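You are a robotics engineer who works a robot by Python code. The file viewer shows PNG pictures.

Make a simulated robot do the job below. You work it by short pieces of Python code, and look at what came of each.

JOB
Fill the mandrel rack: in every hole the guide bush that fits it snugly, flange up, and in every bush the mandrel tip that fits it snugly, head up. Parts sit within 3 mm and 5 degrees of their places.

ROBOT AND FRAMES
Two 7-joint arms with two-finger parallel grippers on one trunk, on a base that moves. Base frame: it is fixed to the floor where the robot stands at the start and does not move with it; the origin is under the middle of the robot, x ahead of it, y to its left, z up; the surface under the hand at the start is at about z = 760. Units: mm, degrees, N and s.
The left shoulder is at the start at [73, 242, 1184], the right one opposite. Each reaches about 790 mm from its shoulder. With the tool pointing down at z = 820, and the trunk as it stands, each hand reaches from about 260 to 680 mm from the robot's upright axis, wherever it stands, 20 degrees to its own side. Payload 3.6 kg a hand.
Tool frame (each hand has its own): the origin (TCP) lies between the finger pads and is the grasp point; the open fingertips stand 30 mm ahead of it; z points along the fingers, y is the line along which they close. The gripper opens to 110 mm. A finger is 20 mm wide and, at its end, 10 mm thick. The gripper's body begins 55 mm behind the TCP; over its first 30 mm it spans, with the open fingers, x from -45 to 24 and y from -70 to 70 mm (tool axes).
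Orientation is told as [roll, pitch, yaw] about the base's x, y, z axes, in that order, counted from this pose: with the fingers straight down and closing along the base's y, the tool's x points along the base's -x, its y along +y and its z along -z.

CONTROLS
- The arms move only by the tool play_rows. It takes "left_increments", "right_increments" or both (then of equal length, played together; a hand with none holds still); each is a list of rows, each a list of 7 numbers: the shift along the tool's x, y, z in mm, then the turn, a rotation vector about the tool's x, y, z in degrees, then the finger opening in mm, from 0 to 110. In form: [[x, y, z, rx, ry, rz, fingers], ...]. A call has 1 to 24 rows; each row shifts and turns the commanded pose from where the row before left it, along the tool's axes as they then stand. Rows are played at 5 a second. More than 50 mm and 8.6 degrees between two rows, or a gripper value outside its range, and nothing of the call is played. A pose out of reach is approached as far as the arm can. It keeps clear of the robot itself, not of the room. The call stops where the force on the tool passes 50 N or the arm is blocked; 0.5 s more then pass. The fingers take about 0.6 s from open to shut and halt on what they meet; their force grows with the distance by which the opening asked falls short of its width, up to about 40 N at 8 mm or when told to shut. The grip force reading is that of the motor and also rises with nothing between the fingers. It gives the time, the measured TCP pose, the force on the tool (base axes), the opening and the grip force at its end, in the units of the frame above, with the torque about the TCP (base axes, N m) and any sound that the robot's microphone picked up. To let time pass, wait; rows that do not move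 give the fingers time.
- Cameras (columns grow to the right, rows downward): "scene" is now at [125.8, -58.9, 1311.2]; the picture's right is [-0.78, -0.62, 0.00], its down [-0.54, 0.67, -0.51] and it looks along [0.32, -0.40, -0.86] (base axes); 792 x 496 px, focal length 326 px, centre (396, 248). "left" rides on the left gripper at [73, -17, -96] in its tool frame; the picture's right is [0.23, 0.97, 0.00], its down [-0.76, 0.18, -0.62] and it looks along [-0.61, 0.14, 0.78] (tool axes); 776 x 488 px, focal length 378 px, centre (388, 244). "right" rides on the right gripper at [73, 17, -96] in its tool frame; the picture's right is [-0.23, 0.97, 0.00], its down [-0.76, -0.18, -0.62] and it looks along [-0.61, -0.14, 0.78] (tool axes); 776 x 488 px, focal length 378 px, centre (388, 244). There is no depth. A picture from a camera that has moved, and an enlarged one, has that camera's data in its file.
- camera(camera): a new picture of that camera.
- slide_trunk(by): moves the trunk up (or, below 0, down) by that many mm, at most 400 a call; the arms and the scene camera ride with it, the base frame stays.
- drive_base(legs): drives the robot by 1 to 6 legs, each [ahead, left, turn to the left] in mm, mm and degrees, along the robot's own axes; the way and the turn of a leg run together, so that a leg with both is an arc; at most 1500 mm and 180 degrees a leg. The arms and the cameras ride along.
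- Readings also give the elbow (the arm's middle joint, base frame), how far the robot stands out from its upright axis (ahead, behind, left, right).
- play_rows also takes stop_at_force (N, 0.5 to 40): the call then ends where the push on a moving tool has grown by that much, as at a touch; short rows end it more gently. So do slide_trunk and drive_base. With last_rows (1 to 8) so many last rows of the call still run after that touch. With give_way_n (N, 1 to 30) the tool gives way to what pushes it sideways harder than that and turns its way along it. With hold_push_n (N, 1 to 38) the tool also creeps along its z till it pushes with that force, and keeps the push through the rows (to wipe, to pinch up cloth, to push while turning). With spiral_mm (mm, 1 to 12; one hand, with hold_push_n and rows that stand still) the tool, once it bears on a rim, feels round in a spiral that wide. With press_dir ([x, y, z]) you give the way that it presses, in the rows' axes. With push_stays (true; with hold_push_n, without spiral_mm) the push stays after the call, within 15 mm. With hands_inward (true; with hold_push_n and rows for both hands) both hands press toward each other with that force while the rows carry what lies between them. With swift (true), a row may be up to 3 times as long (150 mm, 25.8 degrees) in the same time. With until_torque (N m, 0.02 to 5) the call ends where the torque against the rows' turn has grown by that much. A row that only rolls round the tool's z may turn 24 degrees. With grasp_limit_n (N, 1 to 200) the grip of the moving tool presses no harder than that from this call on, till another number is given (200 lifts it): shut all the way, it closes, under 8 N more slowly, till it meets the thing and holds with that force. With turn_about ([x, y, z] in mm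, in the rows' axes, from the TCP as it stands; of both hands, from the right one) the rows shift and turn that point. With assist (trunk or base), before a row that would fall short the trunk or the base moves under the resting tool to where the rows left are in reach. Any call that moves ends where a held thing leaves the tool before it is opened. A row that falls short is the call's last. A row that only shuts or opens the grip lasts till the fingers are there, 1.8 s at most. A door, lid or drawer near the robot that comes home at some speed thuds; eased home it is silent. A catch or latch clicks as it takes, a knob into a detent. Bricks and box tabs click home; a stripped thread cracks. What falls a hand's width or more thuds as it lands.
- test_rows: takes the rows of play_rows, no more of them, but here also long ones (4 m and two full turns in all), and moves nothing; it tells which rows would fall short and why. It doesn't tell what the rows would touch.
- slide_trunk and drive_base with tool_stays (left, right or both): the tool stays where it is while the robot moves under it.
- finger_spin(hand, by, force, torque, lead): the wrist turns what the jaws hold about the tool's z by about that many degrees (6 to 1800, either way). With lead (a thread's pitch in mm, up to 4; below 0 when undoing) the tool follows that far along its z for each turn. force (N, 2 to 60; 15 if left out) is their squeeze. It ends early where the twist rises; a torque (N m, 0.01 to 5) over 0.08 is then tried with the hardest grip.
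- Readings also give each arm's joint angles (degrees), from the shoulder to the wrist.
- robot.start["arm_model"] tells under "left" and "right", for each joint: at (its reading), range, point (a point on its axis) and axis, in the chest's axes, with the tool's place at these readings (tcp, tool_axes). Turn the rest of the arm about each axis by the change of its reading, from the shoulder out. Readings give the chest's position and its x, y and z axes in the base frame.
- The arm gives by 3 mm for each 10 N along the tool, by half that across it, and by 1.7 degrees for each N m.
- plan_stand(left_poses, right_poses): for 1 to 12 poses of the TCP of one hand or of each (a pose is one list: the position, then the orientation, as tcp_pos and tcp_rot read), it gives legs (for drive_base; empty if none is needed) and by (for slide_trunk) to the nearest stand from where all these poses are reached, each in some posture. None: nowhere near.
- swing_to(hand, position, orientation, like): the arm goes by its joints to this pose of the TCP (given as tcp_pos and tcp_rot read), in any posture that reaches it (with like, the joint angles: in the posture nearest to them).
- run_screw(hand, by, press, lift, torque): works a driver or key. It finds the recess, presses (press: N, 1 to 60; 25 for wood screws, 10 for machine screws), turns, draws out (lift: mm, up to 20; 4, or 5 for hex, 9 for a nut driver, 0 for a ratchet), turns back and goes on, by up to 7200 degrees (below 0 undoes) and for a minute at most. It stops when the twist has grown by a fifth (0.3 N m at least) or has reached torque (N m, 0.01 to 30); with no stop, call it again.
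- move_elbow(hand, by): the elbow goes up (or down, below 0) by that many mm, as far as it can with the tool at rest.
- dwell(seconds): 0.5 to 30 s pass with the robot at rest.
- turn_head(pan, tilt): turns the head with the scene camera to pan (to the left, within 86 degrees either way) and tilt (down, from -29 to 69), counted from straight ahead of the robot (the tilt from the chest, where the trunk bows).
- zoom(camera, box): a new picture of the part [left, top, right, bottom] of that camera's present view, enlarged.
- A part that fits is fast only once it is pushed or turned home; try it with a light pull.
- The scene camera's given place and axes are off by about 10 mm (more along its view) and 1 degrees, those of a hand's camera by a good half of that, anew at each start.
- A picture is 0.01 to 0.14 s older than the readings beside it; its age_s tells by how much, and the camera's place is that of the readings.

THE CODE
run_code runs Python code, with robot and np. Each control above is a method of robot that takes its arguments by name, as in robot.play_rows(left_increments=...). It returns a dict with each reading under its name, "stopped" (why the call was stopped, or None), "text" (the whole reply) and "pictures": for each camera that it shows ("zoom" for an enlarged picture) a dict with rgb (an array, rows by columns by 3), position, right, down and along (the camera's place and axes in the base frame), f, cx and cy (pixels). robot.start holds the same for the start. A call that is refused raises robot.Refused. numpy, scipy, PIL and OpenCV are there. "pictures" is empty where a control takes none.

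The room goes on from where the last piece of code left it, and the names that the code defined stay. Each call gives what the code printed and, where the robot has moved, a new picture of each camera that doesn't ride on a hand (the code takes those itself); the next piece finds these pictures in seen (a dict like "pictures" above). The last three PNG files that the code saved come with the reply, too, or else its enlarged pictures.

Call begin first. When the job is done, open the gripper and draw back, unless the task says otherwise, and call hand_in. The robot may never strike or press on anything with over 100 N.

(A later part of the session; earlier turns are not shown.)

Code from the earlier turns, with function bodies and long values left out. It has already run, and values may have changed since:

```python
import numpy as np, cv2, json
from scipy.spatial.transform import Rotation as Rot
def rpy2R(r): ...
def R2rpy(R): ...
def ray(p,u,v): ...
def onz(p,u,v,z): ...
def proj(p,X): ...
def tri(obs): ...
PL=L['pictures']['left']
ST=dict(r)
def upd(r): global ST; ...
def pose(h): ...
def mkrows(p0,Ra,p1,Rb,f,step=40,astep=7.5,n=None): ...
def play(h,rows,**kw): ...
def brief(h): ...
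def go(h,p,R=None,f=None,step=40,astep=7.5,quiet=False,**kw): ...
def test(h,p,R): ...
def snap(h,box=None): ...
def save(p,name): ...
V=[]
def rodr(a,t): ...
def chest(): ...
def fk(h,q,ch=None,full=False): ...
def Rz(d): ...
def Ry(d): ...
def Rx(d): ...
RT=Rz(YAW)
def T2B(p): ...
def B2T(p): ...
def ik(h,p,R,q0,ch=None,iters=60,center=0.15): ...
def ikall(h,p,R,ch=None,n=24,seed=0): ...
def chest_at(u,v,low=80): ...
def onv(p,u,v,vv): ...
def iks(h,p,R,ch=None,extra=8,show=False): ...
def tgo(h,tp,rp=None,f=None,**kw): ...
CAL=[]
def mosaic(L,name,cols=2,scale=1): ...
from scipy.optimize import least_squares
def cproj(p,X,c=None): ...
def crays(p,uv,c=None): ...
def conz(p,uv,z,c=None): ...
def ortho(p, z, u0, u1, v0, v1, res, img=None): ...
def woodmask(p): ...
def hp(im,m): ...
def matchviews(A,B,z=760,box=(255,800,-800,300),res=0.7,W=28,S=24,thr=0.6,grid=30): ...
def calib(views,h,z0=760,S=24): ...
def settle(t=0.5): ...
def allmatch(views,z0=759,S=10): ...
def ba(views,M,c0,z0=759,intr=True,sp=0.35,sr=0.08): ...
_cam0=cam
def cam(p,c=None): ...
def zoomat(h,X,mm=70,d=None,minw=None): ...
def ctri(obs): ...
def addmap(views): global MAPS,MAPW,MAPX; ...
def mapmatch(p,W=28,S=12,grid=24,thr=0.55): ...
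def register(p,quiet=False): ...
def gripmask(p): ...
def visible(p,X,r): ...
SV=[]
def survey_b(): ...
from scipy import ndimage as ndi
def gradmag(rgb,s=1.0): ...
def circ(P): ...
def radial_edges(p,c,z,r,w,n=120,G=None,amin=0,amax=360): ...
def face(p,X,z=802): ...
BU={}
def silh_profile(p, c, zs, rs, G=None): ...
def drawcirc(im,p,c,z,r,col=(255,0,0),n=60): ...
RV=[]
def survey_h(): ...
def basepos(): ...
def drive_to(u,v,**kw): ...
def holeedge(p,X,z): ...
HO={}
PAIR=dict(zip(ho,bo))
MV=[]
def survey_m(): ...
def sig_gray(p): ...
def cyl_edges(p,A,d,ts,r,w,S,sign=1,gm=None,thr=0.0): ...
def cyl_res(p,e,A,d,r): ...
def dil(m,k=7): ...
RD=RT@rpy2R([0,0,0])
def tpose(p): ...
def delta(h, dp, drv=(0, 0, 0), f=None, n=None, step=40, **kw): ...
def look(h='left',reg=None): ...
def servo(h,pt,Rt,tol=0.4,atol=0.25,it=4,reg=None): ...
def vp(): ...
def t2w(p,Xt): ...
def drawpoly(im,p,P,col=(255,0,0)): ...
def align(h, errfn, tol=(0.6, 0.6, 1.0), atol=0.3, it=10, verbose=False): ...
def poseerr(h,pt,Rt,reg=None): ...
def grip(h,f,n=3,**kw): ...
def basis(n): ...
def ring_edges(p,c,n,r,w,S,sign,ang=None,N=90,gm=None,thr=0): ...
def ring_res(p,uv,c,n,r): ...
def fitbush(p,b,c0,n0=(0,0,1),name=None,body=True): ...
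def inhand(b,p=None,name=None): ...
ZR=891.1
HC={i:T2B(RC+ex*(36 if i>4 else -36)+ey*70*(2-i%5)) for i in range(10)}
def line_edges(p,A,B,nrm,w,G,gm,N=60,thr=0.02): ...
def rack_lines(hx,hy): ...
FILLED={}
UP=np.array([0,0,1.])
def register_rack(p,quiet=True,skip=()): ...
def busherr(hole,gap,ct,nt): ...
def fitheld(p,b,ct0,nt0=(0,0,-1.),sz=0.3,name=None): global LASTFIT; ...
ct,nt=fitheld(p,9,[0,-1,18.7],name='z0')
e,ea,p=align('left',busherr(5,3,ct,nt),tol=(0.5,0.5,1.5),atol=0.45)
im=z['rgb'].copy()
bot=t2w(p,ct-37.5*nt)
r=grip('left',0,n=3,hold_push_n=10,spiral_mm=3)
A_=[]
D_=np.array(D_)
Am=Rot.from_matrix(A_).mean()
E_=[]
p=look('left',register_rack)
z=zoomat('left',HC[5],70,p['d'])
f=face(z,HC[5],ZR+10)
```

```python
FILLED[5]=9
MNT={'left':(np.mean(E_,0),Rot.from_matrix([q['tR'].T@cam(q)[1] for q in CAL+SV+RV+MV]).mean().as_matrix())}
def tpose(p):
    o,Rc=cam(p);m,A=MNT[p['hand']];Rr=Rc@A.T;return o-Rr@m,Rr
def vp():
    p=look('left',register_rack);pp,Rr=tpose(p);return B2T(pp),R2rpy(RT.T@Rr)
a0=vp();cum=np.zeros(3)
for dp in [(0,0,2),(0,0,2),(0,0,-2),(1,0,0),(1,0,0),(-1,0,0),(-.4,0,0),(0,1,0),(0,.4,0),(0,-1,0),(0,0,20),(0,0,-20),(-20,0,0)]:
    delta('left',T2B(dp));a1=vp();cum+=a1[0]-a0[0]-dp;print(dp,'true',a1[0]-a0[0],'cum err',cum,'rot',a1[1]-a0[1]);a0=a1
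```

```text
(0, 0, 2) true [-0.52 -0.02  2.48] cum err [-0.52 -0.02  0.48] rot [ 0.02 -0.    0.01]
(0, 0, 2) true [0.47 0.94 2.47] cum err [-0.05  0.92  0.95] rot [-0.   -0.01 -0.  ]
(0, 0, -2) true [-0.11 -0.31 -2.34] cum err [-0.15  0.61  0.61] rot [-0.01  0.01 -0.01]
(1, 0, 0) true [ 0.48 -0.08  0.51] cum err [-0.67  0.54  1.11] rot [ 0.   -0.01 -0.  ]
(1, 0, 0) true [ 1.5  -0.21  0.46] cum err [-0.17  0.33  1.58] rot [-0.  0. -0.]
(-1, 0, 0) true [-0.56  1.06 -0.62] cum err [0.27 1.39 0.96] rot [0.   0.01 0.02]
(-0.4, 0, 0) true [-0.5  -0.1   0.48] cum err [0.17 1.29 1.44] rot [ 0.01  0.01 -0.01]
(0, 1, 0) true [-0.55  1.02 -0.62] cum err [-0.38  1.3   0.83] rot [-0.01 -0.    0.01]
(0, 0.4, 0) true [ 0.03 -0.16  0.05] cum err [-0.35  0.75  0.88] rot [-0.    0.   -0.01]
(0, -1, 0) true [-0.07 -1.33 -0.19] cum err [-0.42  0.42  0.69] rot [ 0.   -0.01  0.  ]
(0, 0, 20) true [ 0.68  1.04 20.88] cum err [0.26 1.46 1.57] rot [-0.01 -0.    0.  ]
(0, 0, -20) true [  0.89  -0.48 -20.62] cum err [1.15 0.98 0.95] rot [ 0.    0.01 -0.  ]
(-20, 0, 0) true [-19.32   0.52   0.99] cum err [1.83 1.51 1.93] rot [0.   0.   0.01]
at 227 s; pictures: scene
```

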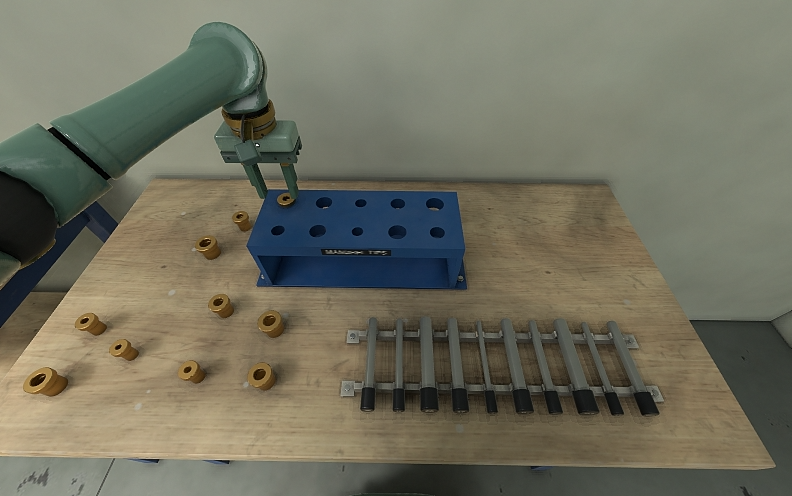

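```python
print('next bench corner',B2T(ctri([(dict(PL,hand='left'),(628,122)),(V[0],(730,113))])[0]))
class Halt(Exception): pass
def must(c,msg):
    if not c: raise Halt(msg)
def mv(h,tp,rp=None,f=None,**kw):
    r=tgo(h,tp,rp,f,quiet=True,**kw);must(r is not None and not r['stopped'],'move failed');return r
def align(h,errfn,tol=(0.5,0.5,1.0),atol=0.25,it=8,verbose=False):
    tol=np.array(tol)
    for k in range(it+1):
        e,ea,p=errfn()
        if verbose: print('  ',k,B2T(e),B2T(ea))
        if ((np.abs(B2T(e))<tol).all() and np.linalg.norm(ea)<atol) or k==it: break
        must(np.linalg.norm(e)<15 and np.linalg.norm(ea)<6,'large error in align %s %s'%(e,ea))
        r=delta(h,e*(1 if k==0 else 0.8),ea);must(not r['stopped'],'stopped in align')
    print('  aligned after',k,'err',B2T(e),B2T(ea));return e,ea,p
def busherr(hole,gap,ct,nt):
    def f():
        p=look('left',register_rack);pp,Rr=tpose(p);n=Rr@nt;ea=np.degrees(np.cross(n,UP))
        bot=pp+Rr@(ct-38*nt);e=HC[hole]+[0,0,gap]-bot
        if np.linalg.norm(ea)>0.2: e=e-np.cross(np.radians(ea),bot-pp)
        else: ea=ea*0
        return e,ea,p
    return f
def tcpT(h='left'): return B2T(pose(h)[0])
def pick_bush(b,stand=None):
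    X=BU[b][:3];t=B2T(X);op=2*BU[b][3]+2+18
    if stand is None: stand=(float(np.clip(t[0]-450,-80,15)),float(min(t[1]-200,-230)))
    if tcpT()[2]<975: mv('left',tcpT()*[1,1,0]+[0,0,985])
    bp=basepos();mv('left',(bp[0]+450,bp[1]+200,985),[0,0,0],f=op)
    drive_to(*stand)
    mv('left',(t[0],t[1],985),[0,0,0]);mv('left',(t[0],t[1],850),[0,0,0])
    e,ea,p=poseerr('left',np.r_[X[:2],845],RD)();delta('left',e,ea)
    p=look();z=zoomat('left',X,70,p['d']);f=face(z,X,X[2])
    must(f is not None and np.hypot(*(f[2][1][:2]-X[:2]))<1 and abs(f[2][1][2]-BU[b][3])<0.6,'bush not as expected')
    tgt=np.r_[X[:2],819.3];r=delta('left',tgt-tpose(p)[0],stop_at_force=8);must(not r['stopped'],'touch on descent')
    e,ea,p=align('left',poseerr('left',tgt,RD),tol=(0.8,0.6,0.8))
    zt=tpose(p)[0][2]-X[2]
    grip('left',0);print('  gap',ST['left_finger_gap'],'for flange',round(2*BU[b][3]+2,1))
    must(abs(ST['left_finger_gap']-(2*BU[b][3]+1))<1.5,'gap')
    r=delta('left',[0,0,30],step=15);must(not r['stopped'],'lift')
    mv('left',(t[0],t[1],985),[0,0,0]);return zt
def place_bush(b,hole,zt):
    t=B2T(HC[hole]);bp=basepos()
    mv('left',(bp[0]+480,bp[1]+200,990),[0,0,0])
    drive_to(15,min(t[1]-200,-230))
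    side=-35 if hole%5<4 else 35
    mv('left',(t[0]-(20 if hole>4 else -20),t[1]+side,985),[0,0,0])
    p=look('left',register_rack);ct,nt=fitheld(p,b,[0,0,zt]);f0=LASTFIT
    must(np.hypot(*nt[:2])<0.06 and abs(ct[2]-zt)<2.5,'odd fit')
    pp,Rr=tpose(p);bot=pp+Rr@(ct-38*nt);d=HC[hole]-bot;delta('left',d*[1,1,0])
    e,ea,p=busherr(hole,6,ct,nt)();r=delta('left',e,ea);must(not r['stopped'],'stop')
    e,ea,p=align('left',busherr(hole,2.5,ct,nt),tol=(0.35,0.35,1.3))
    z=zoomat('left',HC[hole],55,p['d']);im=z['rgb'].copy();drawcirc(im,z,HC[hole],ZR,HO[hole][3]);bot=t2w(p,ct-37.5*nt);drawcirc(im,z,bot,bot[2],BU[b][3]-3,(0,255,0))
    r=grip('left',0,n=3,hold_push_n=10,spiral_mm=3);print('  ',r['stopped'],[l for l in r['text'].split('\n') if 'first touch' in l or 'sound' in l or 'heard' in l])
    p=look('left',register_rack);off=B2T(t2w(p,ct)-HC[hole]);print('  flange top at',off,'F',ST['left_ft_force'])
    pics=[f0,im,zoomat('left',HC[hole],70,p['d'])['rgb']];mosaic(pics,'b%d'%hole,scale=0.6)
    must(off[2]<13,'not down')
    grip('left',2*BU[b][3]+2+12,n=3);delta('left',[0,0,30],step=15);FILLED[hole]=b
    p=look('left',register_rack);z=zoomat('left',HC[hole],70,p['d']);mosaic(pics+[z['rgb']],'b%d'%hole,scale=0.6)
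    mv('left',tcpT()*[1,1,0]+[0,0,985])
def do_bush(hole,stand=None):
    b=PAIR[hole];print('== bush',b,'-> hole',hole);global ZTOP
    ZTOP=pick_bush(b,stand);place_bush(b,hole,ZTOP)
do_bush(7)
```

```text
next bench corner [242.24 406.24 788.25]
== bush 3 -> hole 7
base [ -80.13 -229.35] -20.7 
left p=[ 317.9 -144.   985.3] rot=[  0.1   0.  -21. ] F=[ 0.3  0.3 -0.4] T=[-0.01 -0.01  0.01] gap=47.3 gf=0.1 q=[  83.7   49.3  -74.6  118.6  125.3 -121.7  109.2] elb=[ 278.8  139.5 1136.6] err 3.6 mm 0.1 deg 
left p=[ 322.5 -139.8  850.7] rot=[ -0.2  -0.1 -21. ] F=[-1.1  0.2  0.2] T=[ 0.04 -0.01  0.01] gap=47.3 gf=0.1 q=[  62.7   46.9  -72.7  111.1   99.1 -108.3   95.1] elb=[ 254.1  138.3 1055.9] err 3.1 mm 0.2 deg 
  aligned after 4 err [ 0.77  0.02 -0.05] [ 0.18  0.05 -0.07]
  gap 28.4 for flange 29.4
base [  16.55 -481.77] -20.7 
left p=[ 458.4 -506.1  984.3] rot=[  0.2  -0.1 -20.9] F=[-0.3  0.3 -1. ] T=[-0.01  0.    0.  ] gap=28.4 gf=39.8 q=[  87.3   24.1  -71.6   70.1  118.2 -123.2   85.8] elb=[ 309.6 -265.4 1136. ] err 3.5 mm 0.2 deg 
  held [-0.85 -0.71 20.65] tilt [ 0.22 -0.57] res 0.030 35 29 73 67
  aligned after 1 err [-0.33 -0.01  0.32] [ 0.   -0.22  0.  ]
   stopped in row 3 (left hand): it sank and bears again, or is held from two sides; the commanded pose is now the measured one ['the left tool went since the first touch: [1.1, 0.2, 0.2]']
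  flange top at [0.89 0.18 9.69] F [-5.4, 1.1, 3.0]
at 263 s; pictures: scene, b7.png
```

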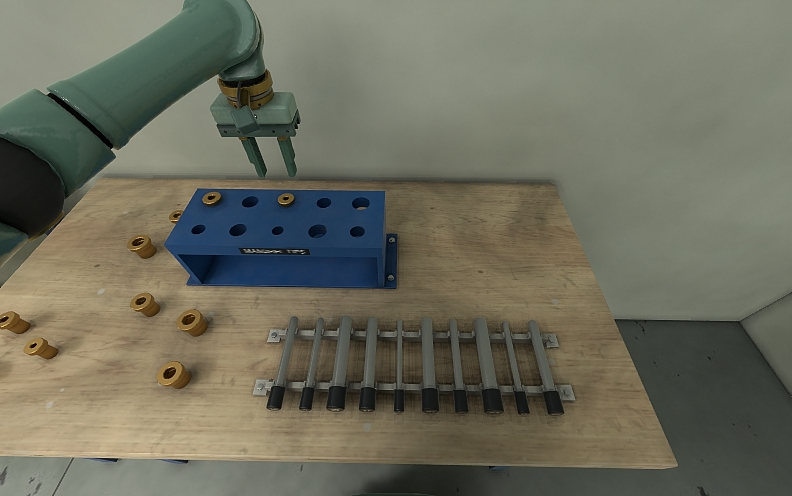

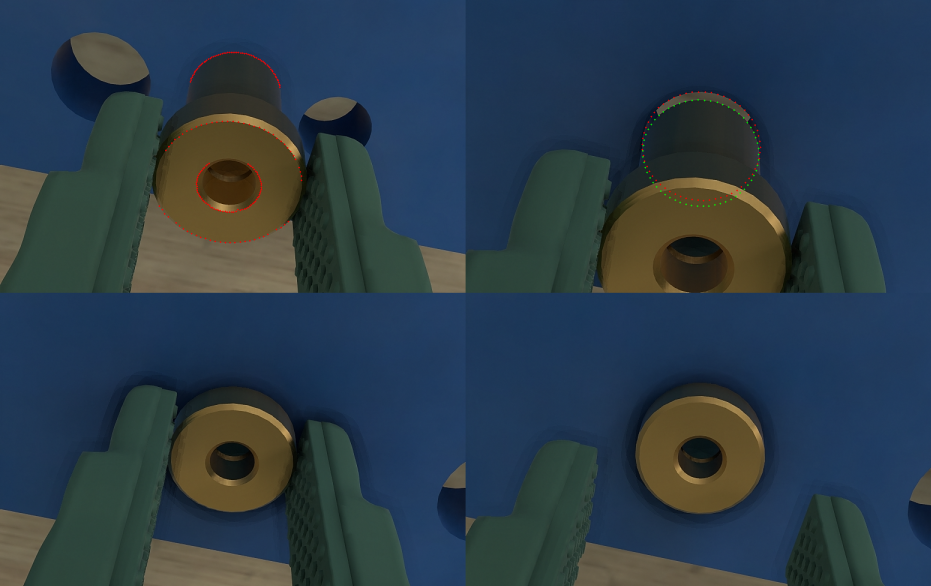

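```python
do_bush(8);do_bush(1)
```

```text
== bush 4 -> hole 8
base [  15.46 -217.19] -20.2 
  aligned after 8 err [-0.31 -0.35 -0.23] [-0.13 -0.49  0.23]
  gap 34.6 for flange 35.4
base [  14.76 -535.69] -20.7 
left p=[ 436.2 -574.1  988.7] rot=[  0.1  -0.3 -21.2] F=[ 0.2 -0.3 -1.3] T=[-0.02  0.    0.01] gap=34.6 gf=40.4 q=[  87.3   20.6  -70.9   66.5  116.9 -123.3   85. ] elb=[ 280.4 -331.2 1141.6] err 3.8 mm 0.4 deg 
  held [ 0.04 -0.67 20.41] tilt [0.39 0.09] res 0.036 37 28 76 67
  aligned after 1 err [-0.31 -0.12  1.02] [0. 0. 0.]
   None ['the left tool went since the first touch: [0.4, 0.0, -0.1]']
  flange top at [0.77 0.16 9.43] F [-11.2, 2.4, 8.2]
== bush 7 -> hole 1
base [ -85.17 -335.93] -20.6 
left p=[ 276.  -246.7  986.3] rot=[  0.1  -0.1 -21.1] F=[ 0.2 -0.6 -0.2] T=[0.01 0.04 0.01] gap=54.4 gf=0.0 q=[  84.5   48.5  -75.2  117.6  125.5 -121.4  108.8] elb=[ 237.6   36.6 1141.5] err 3.1 mm 0.2 deg 
  aligned after 4 err [ 0.4  -0.6  -0.29] [-0.08 -0.06  0.14]
  gap 35.9 for flange 36.9
left p=[ 270.4 -241.9  983.9] rot=[ -0.1  -0.1 -21.1] F=[ 0.   0.7 -1.5] T=[-0.01  0.01  0.02] gap=35.9 gf=40.0 q=[  82.9   49.6  -74.2  119.4  124.9 -121.4  109.1] elb=[ 235.5   42.6 1136.3] err 4.9 mm 0.2 deg 
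base [  18.75 -405.19] -20.5 
left p=[ 455.  -433.2  987.5] rot=[  0.1   0.  -20.9] F=[ 0.  -0.4 -2.1] T=[ 0.03 -0.02 -0.01] gap=35.9 gf=39.5 q=[  86.9   26.9  -73.4   79.3  120.3 -122.9   92.1] elb=[ 330.  -172.1 1134.4] err 3.7 mm 0.1 deg 
  held [-0.96 -0.73 20.99] tilt [ 0.39 -0.49] res 0.015 36 31 76 67
  aligned after 2 err [-0.27  0.14  0.37] [0. 0. 0.]
   stopped in row 3 (left hand): it sank and bears again, or is held from two sides; the commanded pose is now the measured one ['the left tool went since the first touch: [-0.2, -0.8, 0.8]']
  flange top at [-0.   -0.48 10.5 ] F [1.7, 1.1, -0.7]
at 360 s; pictures: scene, b8.png, b1.png
```

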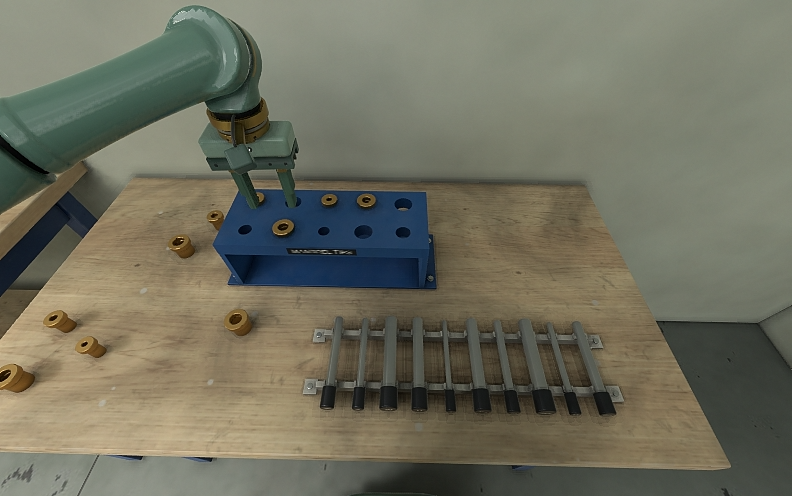

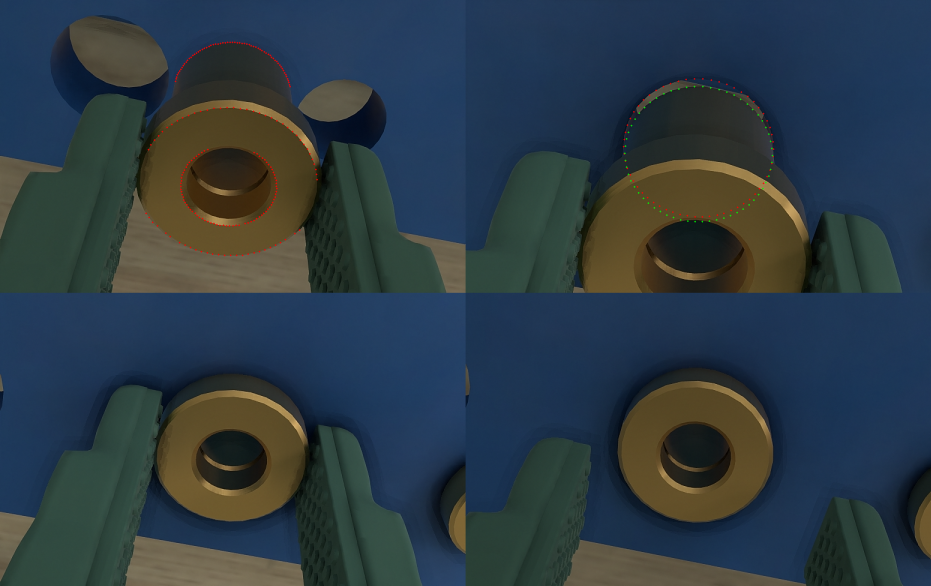

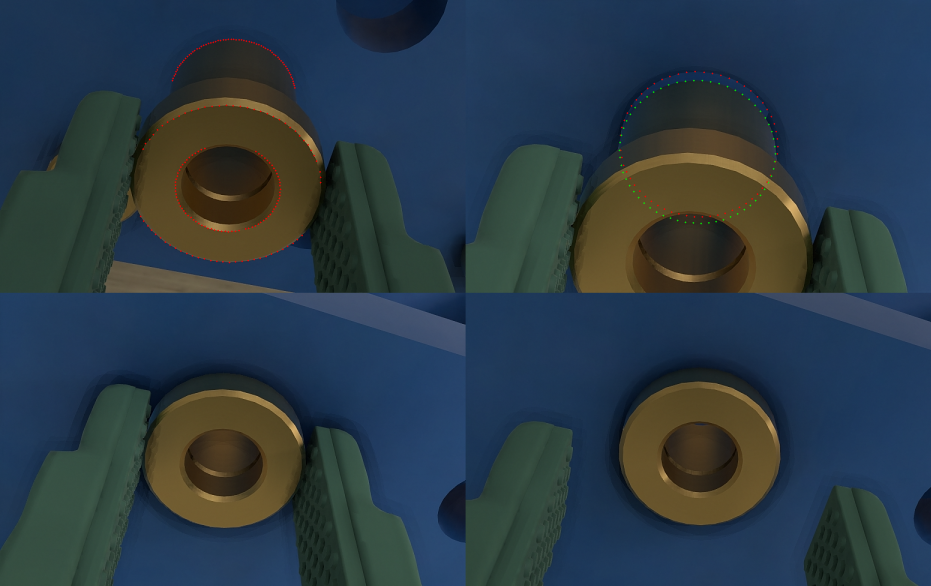

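```python
def align(h,errfn,tol=(0.5,0.5,1.0),atol=0.35,it=8,verbose=False):
    tol=np.array(tol)
    for k in range(it+1):
        e,ea,p=errfn()
        if verbose: print('  ',k,B2T(e),B2T(ea))
        if ((np.abs(B2T(e))<tol).all() and np.linalg.norm(ea)<atol) or k==it: break
        must(np.linalg.norm(e)<15 and np.linalg.norm(ea)<6,'large error in align %s %s'%(e,ea))
        r=delta(h,e*(1 if k==0 else 0.8),ea*(1 if k==0 else 0.6));must(not r['stopped'],'stopped in align')
    print('  aligned after',k,'err',B2T(e),B2T(ea));return e,ea,p
def sounds(r): return [l for l in r['text'].split('\n') if any(w in l for w in('first touch','sound','heard','thud','click'))]
def place_bush(b,hole,zt):
    t=B2T(HC[hole]);bp=basepos()
    mv('left',(bp[0]+480,bp[1]+200,990),[0,0,0])
    drive_to(15,min(t[1]-200,-230))
    side=-35 if hole%5<4 else 35
    mv('left',(t[0]-(20 if hole>4 else -20),t[1]+side,985),[0,0,0])
    p=look('left',register_rack);ct,nt=fitheld(p,b,[0,0,zt]);f0=LASTFIT;save(f0,'b%d'%hole)
    must(np.hypot(*nt[:2])<0.06 and abs(ct[2]-zt)<2.5,'odd fit')
    pp,Rr=tpose(p);bot=pp+Rr@(ct-38*nt);d=HC[hole]-bot;delta('left',d*[1,1,0])
    e,ea,p=busherr(hole,6,ct,nt)();r=delta('left',e,ea);must(not r['stopped'],'stop')
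    e,ea,p=align('left',busherr(hole,2.5,ct,nt),tol=(0.3,0.3,1.3))
    z=zoomat('left',HC[hole],55,p['d']);im=z['rgb'].copy();drawcirc(im,z,HC[hole],ZR,HO[hole][3]);bot=t2w(p,ct-37.5*nt);drawcirc(im,z,bot,bot[2],BU[b][3]-3,(0,255,0))
    r=delta('left',[0,0,e[2]-31],step=2,stop_at_force=6);print('  ',r['stopped'],sounds(r))
    p=look('left',register_rack);off=B2T(t2w(p,ct)-HC[hole]);print('  flange top at',off,'F',ST['left_ft_force'])
    if off[2]>12:
        r=grip('left',0,n=3,hold_push_n=10,spiral_mm=3);print('  ',r['stopped'],sounds(r))
        p=look('left',register_rack);off=B2T(t2w(p,ct)-HC[hole]);print('  flange top at',off,'F',ST['left_ft_force'])
    pics=[f0,im,zoomat('left',HC[hole],70,p['d'])['rgb']];mosaic(pics,'b%d'%hole,scale=0.6)
    must(off[2]<13,'not down')
    grip('left',2*BU[b][3]+2+12,n=3);delta('left',[0,0,30],step=15);FILLED[hole]=b
    p=look('left',register_rack);z=zoomat('left',HC[hole],70,p['d']);mosaic(pics+[z['rgb']],'b%d'%hole,scale=0.6)
    mv('left',tcpT()*[1,1,0]+[0,0,985])
do_bush(3);do_bush(2,(-50,-230))
```

```text
== bush 8 -> hole 3
base [ -16.02 -322.14] -20.4 
  aligned after 0 err [ 0.31  0.4  -0.15] [-0.07 -0.13 -0.14]
  gap 39.1 for flange 39.9
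left p=[ 362.1 -271.2  980.8] rot=[  0.    0.2 -20.9] F=[-0.1  0.8 -1.8] T=[0.   0.01 0.01] gap=39.1 gf=40.3 q=[  85.5   44.5  -77.2  111.1  123.6 -119.6  105.3] elb=[ 310.3   12.1 1140.9] err 4.3 mm 0.2 deg 
base [  13.83 -548.9 ] -20.4 
  held [-0.18 -0.71 21.03] tilt [ 0.34 -0.2 ] res 0.020 35 27 77 67
  aligned after 2 err [-0.14 -0.26 -0.93] [0. 0. 0.]
   None []
  flange top at [ 0.8   0.   10.21] F [-2.5, 1.0, -1.5]
left p=[ 403.  -519.6  985.8] rot=[  0.    0.6 -20.9] F=[ 0.  -0.5 -0.6] T=[ 0.02  0.01 -0.01] gap=52.3 gf=0.1 q=[  85.9   34.   -72.8   84.5  122.  -123.3   90.5] elb=[ 271.8 -263.4 1139.5] err 3.0 mm 0.1 deg 
== bush 2 -> hole 2
left p=[ 307.8 -489.9  987.4] rot=[ -0.2  -0.1 -20.9] F=[0.3 0.3 0.8] T=[-0.05  0.   -0.01] gap=46.4 gf=0.0 q=[  85.3   45.1  -76.   112.2  124.5 -120.8  106.4] elb=[ 256.7 -206.7 1141.5] err 3.1 mm 0.2 deg 
base [ -50.08 -216.1 ] -20.6 
  aligned after 4 err [ 0.33 -0.11  0.43] [ 0.1  -0.01 -0.05]
  gap 27.0 for flange 27.9
left p=[394.2 -36.2 987.9] rot=[  0.    0.2 -21. ] F=[-0.4  0.1 -1.1] T=[ 0.01  0.   -0.01] gap=27.0 gf=39.7 q=[  80.3   65.8  -70.4  114.8  124.6 -118.1   86.9] elb=[ 259.8  220.2 1151.4] err 5.9 mm 0.2 deg 
left p=[ 395.9 -166.4  990.6] rot=[ -0.1  -0.4 -20.9] F=[ 1.1  0.8 -0.6] T=[-0.02  0.01  0.  ] gap=27.0 gf=39.8 q=[  85.7   43.1  -75.2  105.   124.1 -121.4  101.4] elb=[ 321.   110.3 1143.6] err 3.2 mm 0.4 deg 
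base [  14.84 -487.35] -20.1 
left p=[ 432.3 -496.   982.1] rot=[ -0.1   0.4 -20.8] F=[ 0.6  0.6 -1.9] T=[-0.03  0.04  0.  ] gap=27.0 gf=40.4 q=[  86.6   27.8  -74.2   78.6  119.6 -121.3   89.6] elb=[ 302.3 -239.5 1137.6] err 3.1 mm 0.5 deg 
  held [ 0.02 -0.73 19.45] tilt [ 0.33 -0.57] res 0.013 32 27 68 67
  aligned after 4 err [-0.07  0.26 -0.4 ] [0. 0. 0.]
   None []
  flange top at [-0.3   0.2   9.72] F [1.9, -0.6, 2.8]
at 423 s; pictures: scene, b3.png, b2.png
```

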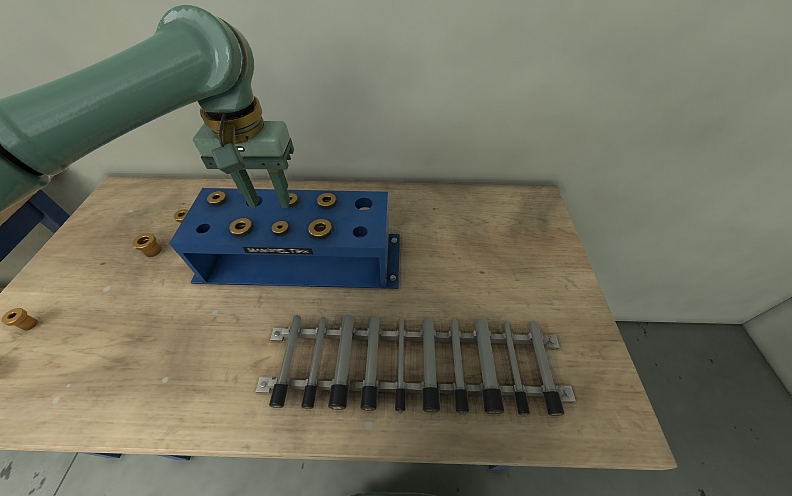

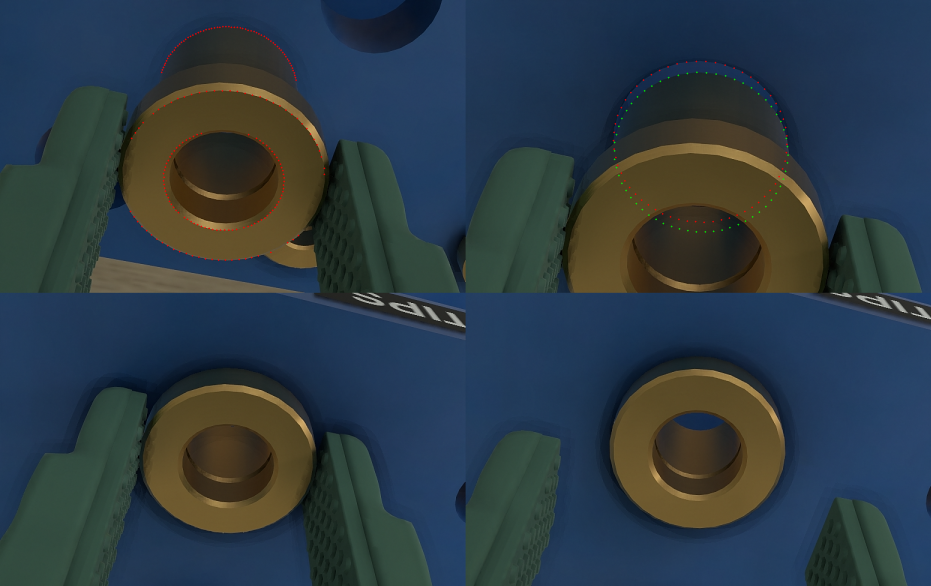

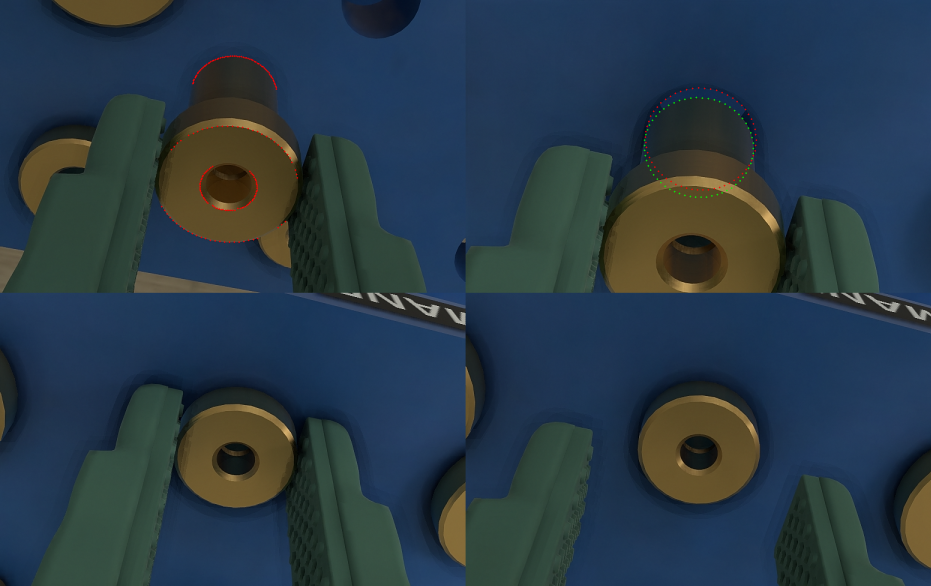

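```python
do_bush(0,(0,-240));do_bush(6,(-50,-240))
```

```text
== bush 1 -> hole 0
left p=[ 333.  -431.9  986.2] rot=[  0.1  -0.1 -21.3] F=[-0.5  0.1 -0.3] T=[-0.01  0.    0.  ] gap=49.3 gf=0.1 q=[  85.5   44.7  -76.5  112.1  124.3 -120.3  105.8] elb=[ 285.5 -149.2 1140.8] err 3.4 mm 0.3 deg 
base [   0.16 -233.98] -19.8 
left p=[470.6  23.3 985.2] rot=[ -0.3   0.  -21.2] F=[-0.2  0.2  0.5] T=[ 0.03  0.02 -0.01] gap=49.3 gf=0.1 q=[  76.6   75.4  -67.1  106.8  123.3 -114.    66.6] elb=[ 259.1  228.1 1161.4] err 5.0 mm 0.4 deg 
left p=[472.6  26.9 845.6] rot=[ -0.1   0.1 -21.1] F=[-1.  -0.1  0.2] T=[-0.03  0.   -0.02] gap=49.3 gf=0.1 q=[ 59.8  70.4 -70.1  98.8 101.8 -90.2  53.5] elb=[ 265.2  213.9 1114.8] err 4.8 mm 0.2 deg 
Traceback (most recent call last):
  File "code47", line 2, in <module>
    do_bush(0,(0,-240));do_bush(6,(-50,-240))
    ~~~~~~~^^^^^^^^^^^^
  File "code44", line 64, in do_bush
    ZTOP=pick_bush(b,stand);place_bush(b,hole,ZTOP)
  File "code44", line 35, in pick_bush
    must(f is not None and np.hypot(*(f[2][1][:2]-X[:2]))<1 and abs(f[2][1][2]-BU[b][3])<0.6,'bush not as expected')
    ~~~~^^^^^^^^^^^^^^^^^^^^^^^^^^^^^^^^^^^^^^^^^^^^^^^^^^^^^^^^^^^^^^^^^^^^^^^^^^^^^^^^^^^^^^^^^^^^^^^^^^^^^^^^^^^^
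  File "code44", line 5, in must
    if not c: raise Halt(msg)
              ^^^^^^^^^^^^^^^
Halt: bush not as expected
at 431 s; pictures: scene, 1087_zoom.png
```

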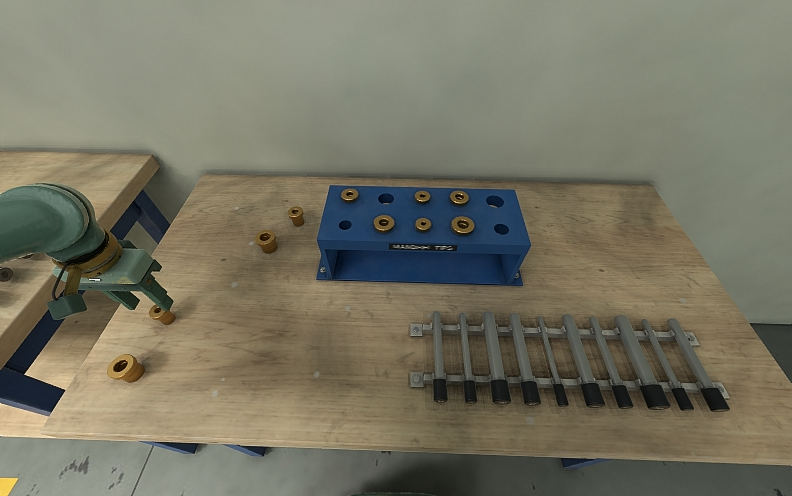

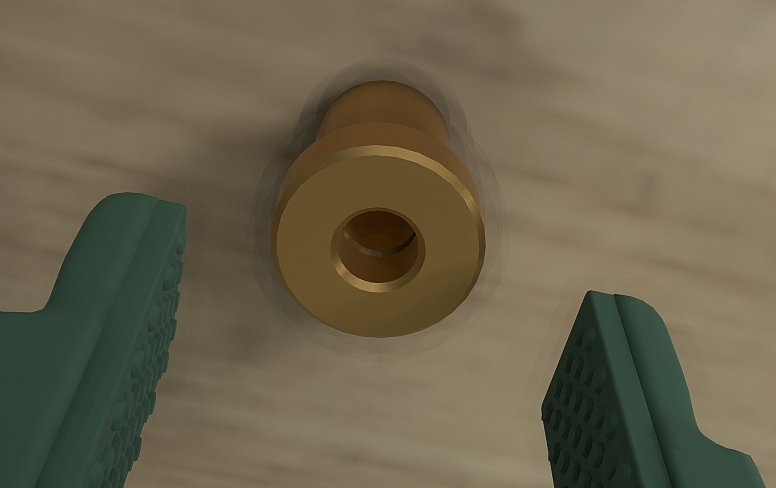

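```python
def checkbush(p,b,X):
    z=zoomat('left',X,70,p['d']);G=gradmag(z['rgb']);e=ring_edges(z,X,UP,BU[b][4],0.8,G,0,thr=0.01);x,q=circ(conz(z,e,X[2]))
    print('  bore circle off',x[:2]-X[:2],'d %.2f want %.2f res %.2f n %d'%(2*x[2],2*BU[b][4],q,len(e)))
    return np.hypot(*(x[:2]-X[:2]))<1 and abs(x[2]-BU[b][4])<0.35 and len(e)>40
def pick_bush(b,stand=None,there=False):
    X=BU[b][:3];t=B2T(X);op=2*BU[b][3]+2+18
    if not there:
        if stand is None: stand=(float(np.clip(t[0]-450,-80,15)),float(min(t[1]-200,-230)))
        if tcpT()[2]<975: mv('left',tcpT()*[1,1,0]+[0,0,985])
        bp=basepos();mv('left',(bp[0]+450,bp[1]+200,985),[0,0,0],f=op)
        drive_to(*stand)
        mv('left',(t[0],t[1],985),[0,0,0]);mv('left',(t[0],t[1],850),[0,0,0])
    e,ea,p=poseerr('left',np.r_[X[:2],845],RD)();delta('left',e,ea)
    p=look();must(checkbush(p,b,X),'bush not as expected')
    tgt=np.r_[X[:2],819.3]+T2B([0,0.6,0]);r=delta('left',tgt-tpose(p)[0],stop_at_force=8);must(not r['stopped'],'touch on descent')
    e,ea,p=align('left',poseerr('left',tgt,RD),tol=(0.8,0.6,0.8))
    zt=tpose(p)[0][2]-X[2]
    grip('left',0);print('  gap',ST['left_finger_gap'],'for flange',round(2*BU[b][3]+2,1))
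    must(abs(ST['left_finger_gap']-(2*BU[b][3]+1))<1.5,'gap')
    r=delta('left',[0,0,30],step=15);must(not r['stopped'],'lift')
    mv('left',(t[0],t[1],985),[0,0,0]);return zt
ZTOP=pick_bush(1,there=True);place_bush(1,0,ZTOP)
do_bush(6,(-50,-240))
```

```text
bore circle off [ 0.32 -0.04] d 13.20 want 13.65 res 0.08 n 85
  aligned after 1 err [0.18 0.24 0.21] [ 0.13 -0.09 -0.05]
  gap 29.9 for flange 30.9
left p=[469.2  30.8 984.4] rot=[ -0.1  -0.2 -21. ] F=[-0.4  0.4 -2. ] T=[ 0.    0.   -0.01] gap=29.9 gf=40.1 q=[  74.3   76.1  -64.7  106.9  123.  -114.3   66.1] elb=[ 258.1  227.5 1158. ] err 3.4 mm 0.2 deg 
left p=[ 439.6 -205.2  989.9] rot=[  0.    0.  -20.9] F=[-0.7 -0.1 -2.1] T=[-0.01  0.01 -0.05] gap=29.9 gf=40.7 q=[  86.6   41.   -76.4  103.6  124.2 -120.9  101.5] elb=[ 365.2   71.5 1145.5] err 3.7 mm 0.1 deg 
base [  15.94 -330.33] -20.1 
  held [ 0.1  -0.73 20.57] tilt [ 0.03 -0.39] res 0.011 36 27 72 67
  aligned after 8 err [ 0.04 -0.25 -0.3 ] [0. 0. 0.]
   None []
  flange top at [ 0.12 -0.03  9.86] F [0.2, 0.5, 1.8]
left p=[ 474.  -321.6  990. ] rot=[ -0.2  -0.1 -21.1] F=[-0.5 -0.1  0.7] T=[ 0.01 -0.02  0.03] gap=42.8 gf=0.0 q=[  87.1   33.8  -74.6   86.8  121.8 -121.4   91.6] elb=[ 352.8  -58.1 1141.5] err 6.9 mm 0.2 deg 
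== bush 0 -> hole 6
left p=[ 391.2 -290.9  981.8] rot=[ -0.3  -0.5 -21. ] F=[0.  1.1 0.7] T=[ 0.01  0.01 -0.01] gap=57.0 gf=0.1 q=[  85.3   44.2  -76.8  111.4  123.1 -119.3  105.1] elb=[ 341.8   -4.2 1139.7] err 5.0 mm 0.6 deg 
base [ -52.13 -233.92] -20.1 
left p=[380.7  77.6 982.3] rot=[ -0.1  -0.1 -21.2] F=[ 0.  -0.1  0.2] T=[-0.01 -0.01  0.  ] gap=57.0 gf=0.0 q=[  74.3   86.7  -68.   115.2  122.4 -107.7   61.5] elb=[ 166.9  274.5 1179.5] err 4.6 mm 0.2 deg 
left p=[385.   73.2 852.7] rot=[ -0.1   0.  -21.2] F=[-0.1 -0.1  0.9] T=[0.01 0.02 0.01] gap=57.0 gf=0.1 q=[ 60.4  80.  -74.9 107.6 101.  -84.   52.1] elb=[ 186.   259.2 1145.6] err 3.7 mm 0.2 deg 
  bore circle off [ 0.41 -0.05] d 20.67 want 21.14 res 0.07 n 82
  aligned after 4 err [-0.07 -0.06  0.44] [ 0.05 -0.09  0.24]
  gap 37.2 for flange 38.4
left p=[ 390.5 -186.2  992.3] rot=[  0.1   0.  -20.9] F=[ 0.8  0.8 -1.7] T=[-0.02  0.03  0.  ] gap=37.2 gf=40.3 q=[  87.    42.3  -76.5  104.3  124.8 -121.   101.1] elb=[ 315.4   91.5 1148.8] err 4.1 mm 0.1 deg 
base [  14.4  -409.76] -20.6 
  held [ 0.04 -0.69 20.27] tilt [ 0.07 -0.03] res 0.030 36 31 76 67
  aligned after 1 err [ 0.01 -0.07  1.12] [0. 0. 0.]
   None []
  flange top at [-0.07  0.18  9.67] F [2.4, -1.3, 2.0]
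at 495 s; pictures: scene, b0.png, b6.png
```

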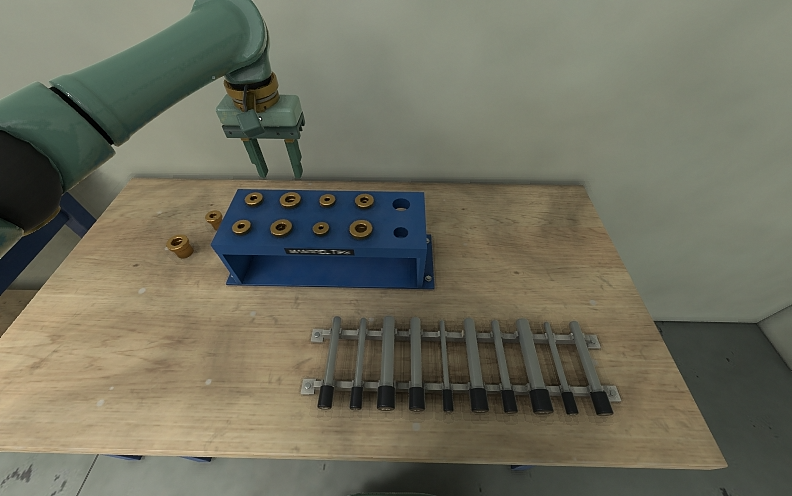

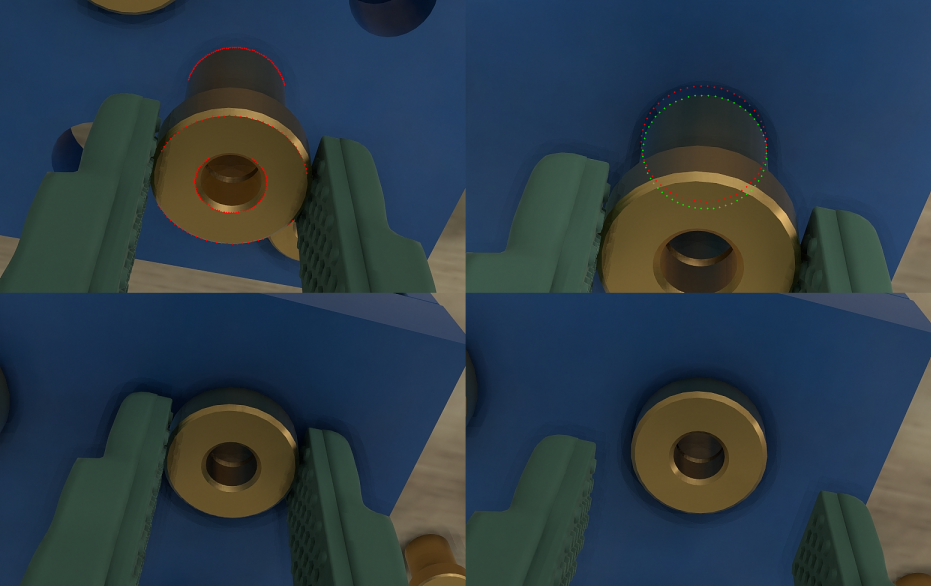

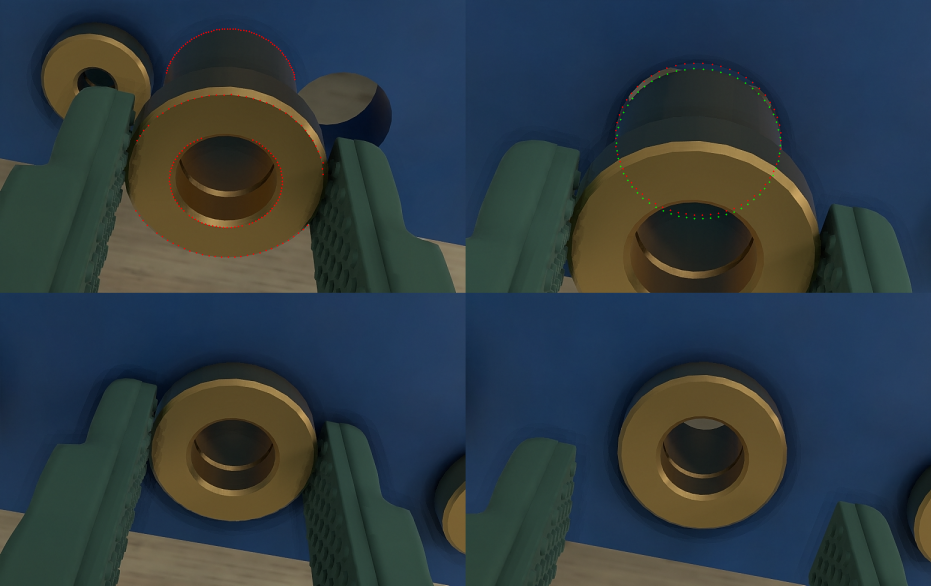

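```python
for low in (0,50,90):
    ch=chest_at(15,-215,low)
    for tp in [(607,54,819),(685,6,819),(685,6,985),(465,-15,985)]:
        o=iks('left',T2B(tp),RD,ch,extra=0);print(low,tp,[(x[0].round().astype(int).tolist(),round(x[1])) for x in o[:1]])
do_bush(9,(15,-215))
```

```text
0 (607, 54, 819) [([70, 31, -70, 61, 97, -99, 58], 54)]
0 (685, 6, 819) []
0 (685, 6, 985) [([92, 10, -65, 28, 105, -117, 55], 26)]
0 (465, -15, 985) [([101, 47, -95, 114, 124, -105, 99], 30)]
50 (607, 54, 819) [([79, 37, -75, 74, 106, -104, 67], 58)]
50 (685, 6, 819) [([83, 13, -64, 34, 95, -104, 50], 32)]
50 (685, 6, 985) [([101, 18, -75, 43, 121, -123, 67], 41)]
50 (465, -15, 985) [([122, 47, -107, 117, -109, 99, -144], 27)]
90 (607, 54, 819) [([88, 42, -80, 81, 112, -106, 73], 52)]
90 (685, 6, 819) [([88, 20, -71, 49, 106, -110, 62], 43)]
90 (685, 6, 985) [([109, 21, -80, 49, 131, -127, 73], 33)]
90 (465, -15, 985) [([129, 48, -104, 119, -106, 105, -145], 25)]
== bush 5 -> hole 9
left p=[ 357.  -364.4  981.8] rot=[  0.2  -0.3 -20.8] F=[-0.6 -0.2  0.3] T=[0.01 0.01 0.03] gap=59.4 gf=0.1 q=[  87.1   45.3  -79.5  112.8  122.8 -117.2  105.5] elb=[ 312.6  -79.4 1148. ] err 4.2 mm 0.4 deg 
base [  16.38 -215.12] -20.1 
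left p=[ 588.1 -169.5  987.3] rot=[ -0.2   0.2 -21.1] F=[-0.8  0.1 -0.2] T=[ 0.01 -0.03 -0.03] gap=59.4 gf=0.0 q=[  88.    34.4  -73.5   69.8  119.4 -119.8   73.4] elb=[ 395.9   44.7 1149. ] err 3.5 mm 0.3 deg 
left p=[ 585.  -169.   846.6] rot=[  0.3  -0.2 -21.1] F=[ 0.  -0.1  0.2] T=[-0.01 -0.01 -0.02] gap=59.4 gf=0.0 q=[  73.4   30.8  -72.4   62.5  100.1 -101.2   60.1] elb=[ 379.2   32.2 1080.4] err 3.9 mm 0.4 deg 
  bore circle off [0.03 0.01] d 24.12 want 24.13 res 0.02 n 89
  aligned after 1 err [ 0.64  0.53 -0.34] [0.07 0.26 0.05]
  gap 40.9 for flange 41.4
left p=[ 460.1 -187.2  986.2] rot=[  0.1   0.  -21. ] F=[ 0.8  0.3 -2. ] T=[-0.02  0.   -0.04] gap=40.9 gf=39.5 q=[  88.2   43.2  -79.1  104.5  123.5 -117.8   99.2] elb=[ 385.3   90.8 1152.5] err 6.8 mm 0.1 deg 
base [  12.87 -611.72] -20.6 
  held [-1.08 -0.71 21.23] tilt [-0.01 -0.34] res 0.034 38 31 77 66
  aligned after 8 err [ 0.21 -0.42  0.69] [0. 0. 0.]
   None []
  flange top at [ 0.86  0.28 10.01] F [-0.5, -0.1, -1.7]
at 532 s; pictures: scene, b9.png
```

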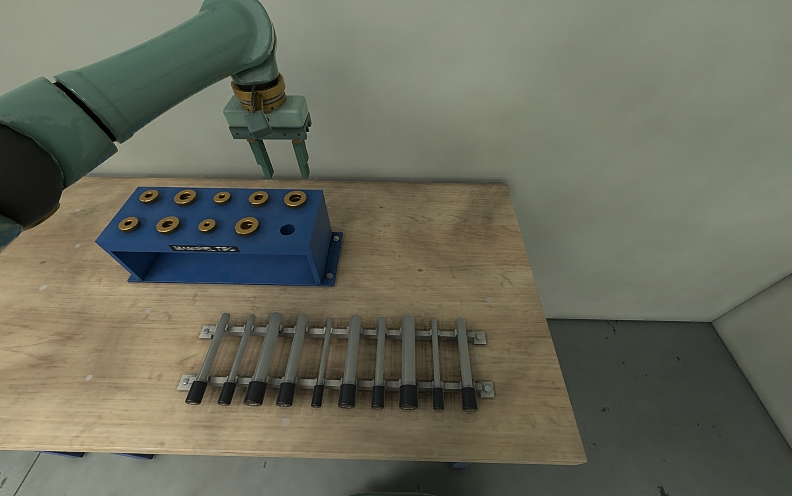

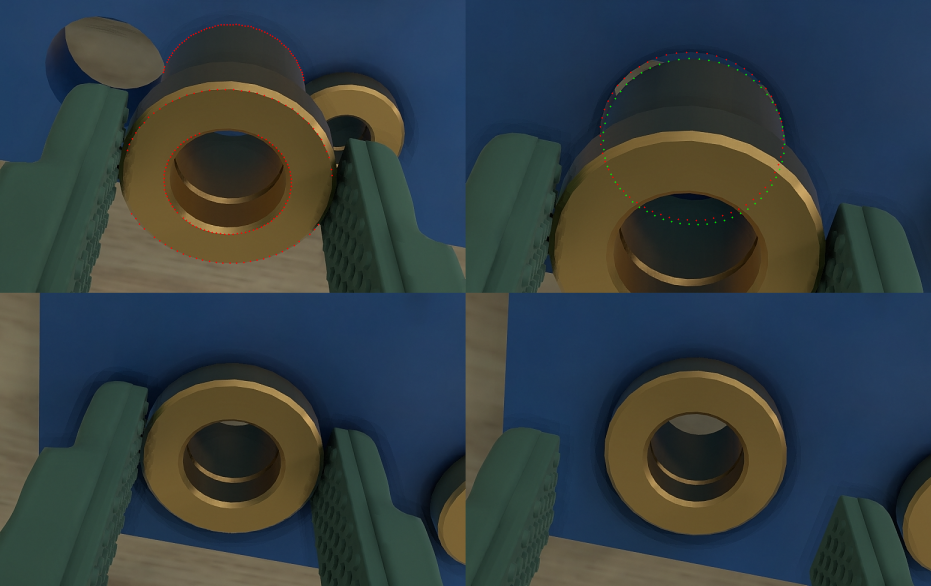

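```python
bp=basepos();mv('left',(bp[0]+500,bp[1]+200,1020),[0,0,0],f=2*BU[6][3]+20)
drive_to(15,-215);mv('left',(620,10,1030),[0,0,0])
r=upd(robot.slide_trunk(by=-60));print(brief('left'),r['stopped'])
mv('left',(685,7,970),[0,0,0]);mv('left',(685,7,850),[0,0,0])
ZTOP=pick_bush(6,there=True)
mv('left',(600,10,985),[0,0,0])
r=upd(robot.slide_trunk(by=60));print(brief('left'),r['stopped'])
place_bush(6,4,ZTOP)
```

```text
left p=[ 335.7 -566.3 1018.3] rot=[  0.1  -0.2 -20.8] F=[ 0.  -0.4 -0.5] T=[ 0.01 -0.01  0.  ] gap=52.0 gf=0.1 q=[  93.4   40.4  -80.1   99.   128.2 -120.2   98.7] elb=[ 246.9 -290.9 1172.4] err 4.9 mm 0.3 deg 
base [  15.39 -230.39] -21.0 
left p=[ 578.9 -215.2 1030.2] rot=[  0.1   0.2 -21.3] F=[-0.3  0.  -0.4] T=[-0.01  0.   -0.01] gap=52.0 gf=0.0 q=[  94.5   30.7  -76.5   67.1  125.5 -123.6   78.2] elb=[ 398.9    6.  1175.8] err 4.2 mm 0.4 deg 
left p=[ 581.2 -213.8  971.3] rot=[  0.2  -0.2 -21.1] F=[-0.7 -0.2  0. ] T=[-0.02 -0.06 -0.03] gap=52.0 gf=0.1 q=[ 101.9   35.1  -84.4   74.9  128.1 -117.8   79.2] elb=[ 416.3   18.2 1133.7] None
left p=[ 643.2 -241.7  847.5] rot=[  0.   0. -21.] F=[ 0.8  0.3 -0.7] T=[-0.01  0.02  0.04] gap=52.0 gf=0.0 q=[  89.7   17.5  -80.8   38.6  110.2 -102.    52.5] elb=[ 408.8  -70.5 1072.4] err 3.9 mm 0.0 deg 
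  bore circle off [ 0.29 -0.01] d 16.19 want 16.63 res 0.08 n 70
  aligned after 2 err [ 0.25 -0.26  0.54] [-0.02  0.12  0.02]
  gap 33.1 for flange 33.9
left p=[ 641.2 -240.1  988.1] rot=[  0.    0.  -20.8] F=[-0.4 -0.7 -1.5] T=[ 0.01  0.   -0.03] gap=33.1 gf=39.9 q=[ 103.6   20.6  -81.2   44.9  126.1 -121.3   65.9] elb=[ 418.4  -60.1 1144. ] err 3.2 mm 0.2 deg 
left p=[ 566.2 -206.1 1041.5] rot=[ -0.1  -0.2 -21.3] F=[-0.3  0.1 -1.2] T=[-0.02  0.02 -0.01] gap=33.1 gf=40.3 q=[ 103.4   35.5  -90.2   74.2  131.1 -114.5   76.4] elb=[ 392.9   30.3 1211.2] None
base [  18.92 -605.97] -20.8 
  held [-0.67 -0.71 19.98] tilt [ 0.21 -0.05] res 0.019 37 29 74 67
  aligned after 4 err [ 0.13 -0.24  0.68] [0. 0. 0.]
   None []
  flange top at [-0.32  0.    9.91] F [2.1, 0.3, -0.3]
left p=[ 375.1 -585.2  989.4] rot=[  0.    0.  -20.9] F=[-0.1  0.3  0.8] T=[ 0.01  0.03 -0.01] gap=45.9 gf=0.0 q=[  98.9   36.   -92.6   87.7  124.3 -106.3   85.6] elb=[ 261.5 -320.2 1189.5] err 4.8 mm 0.1 deg
at 570 s; pictures: scene, b4.png
```

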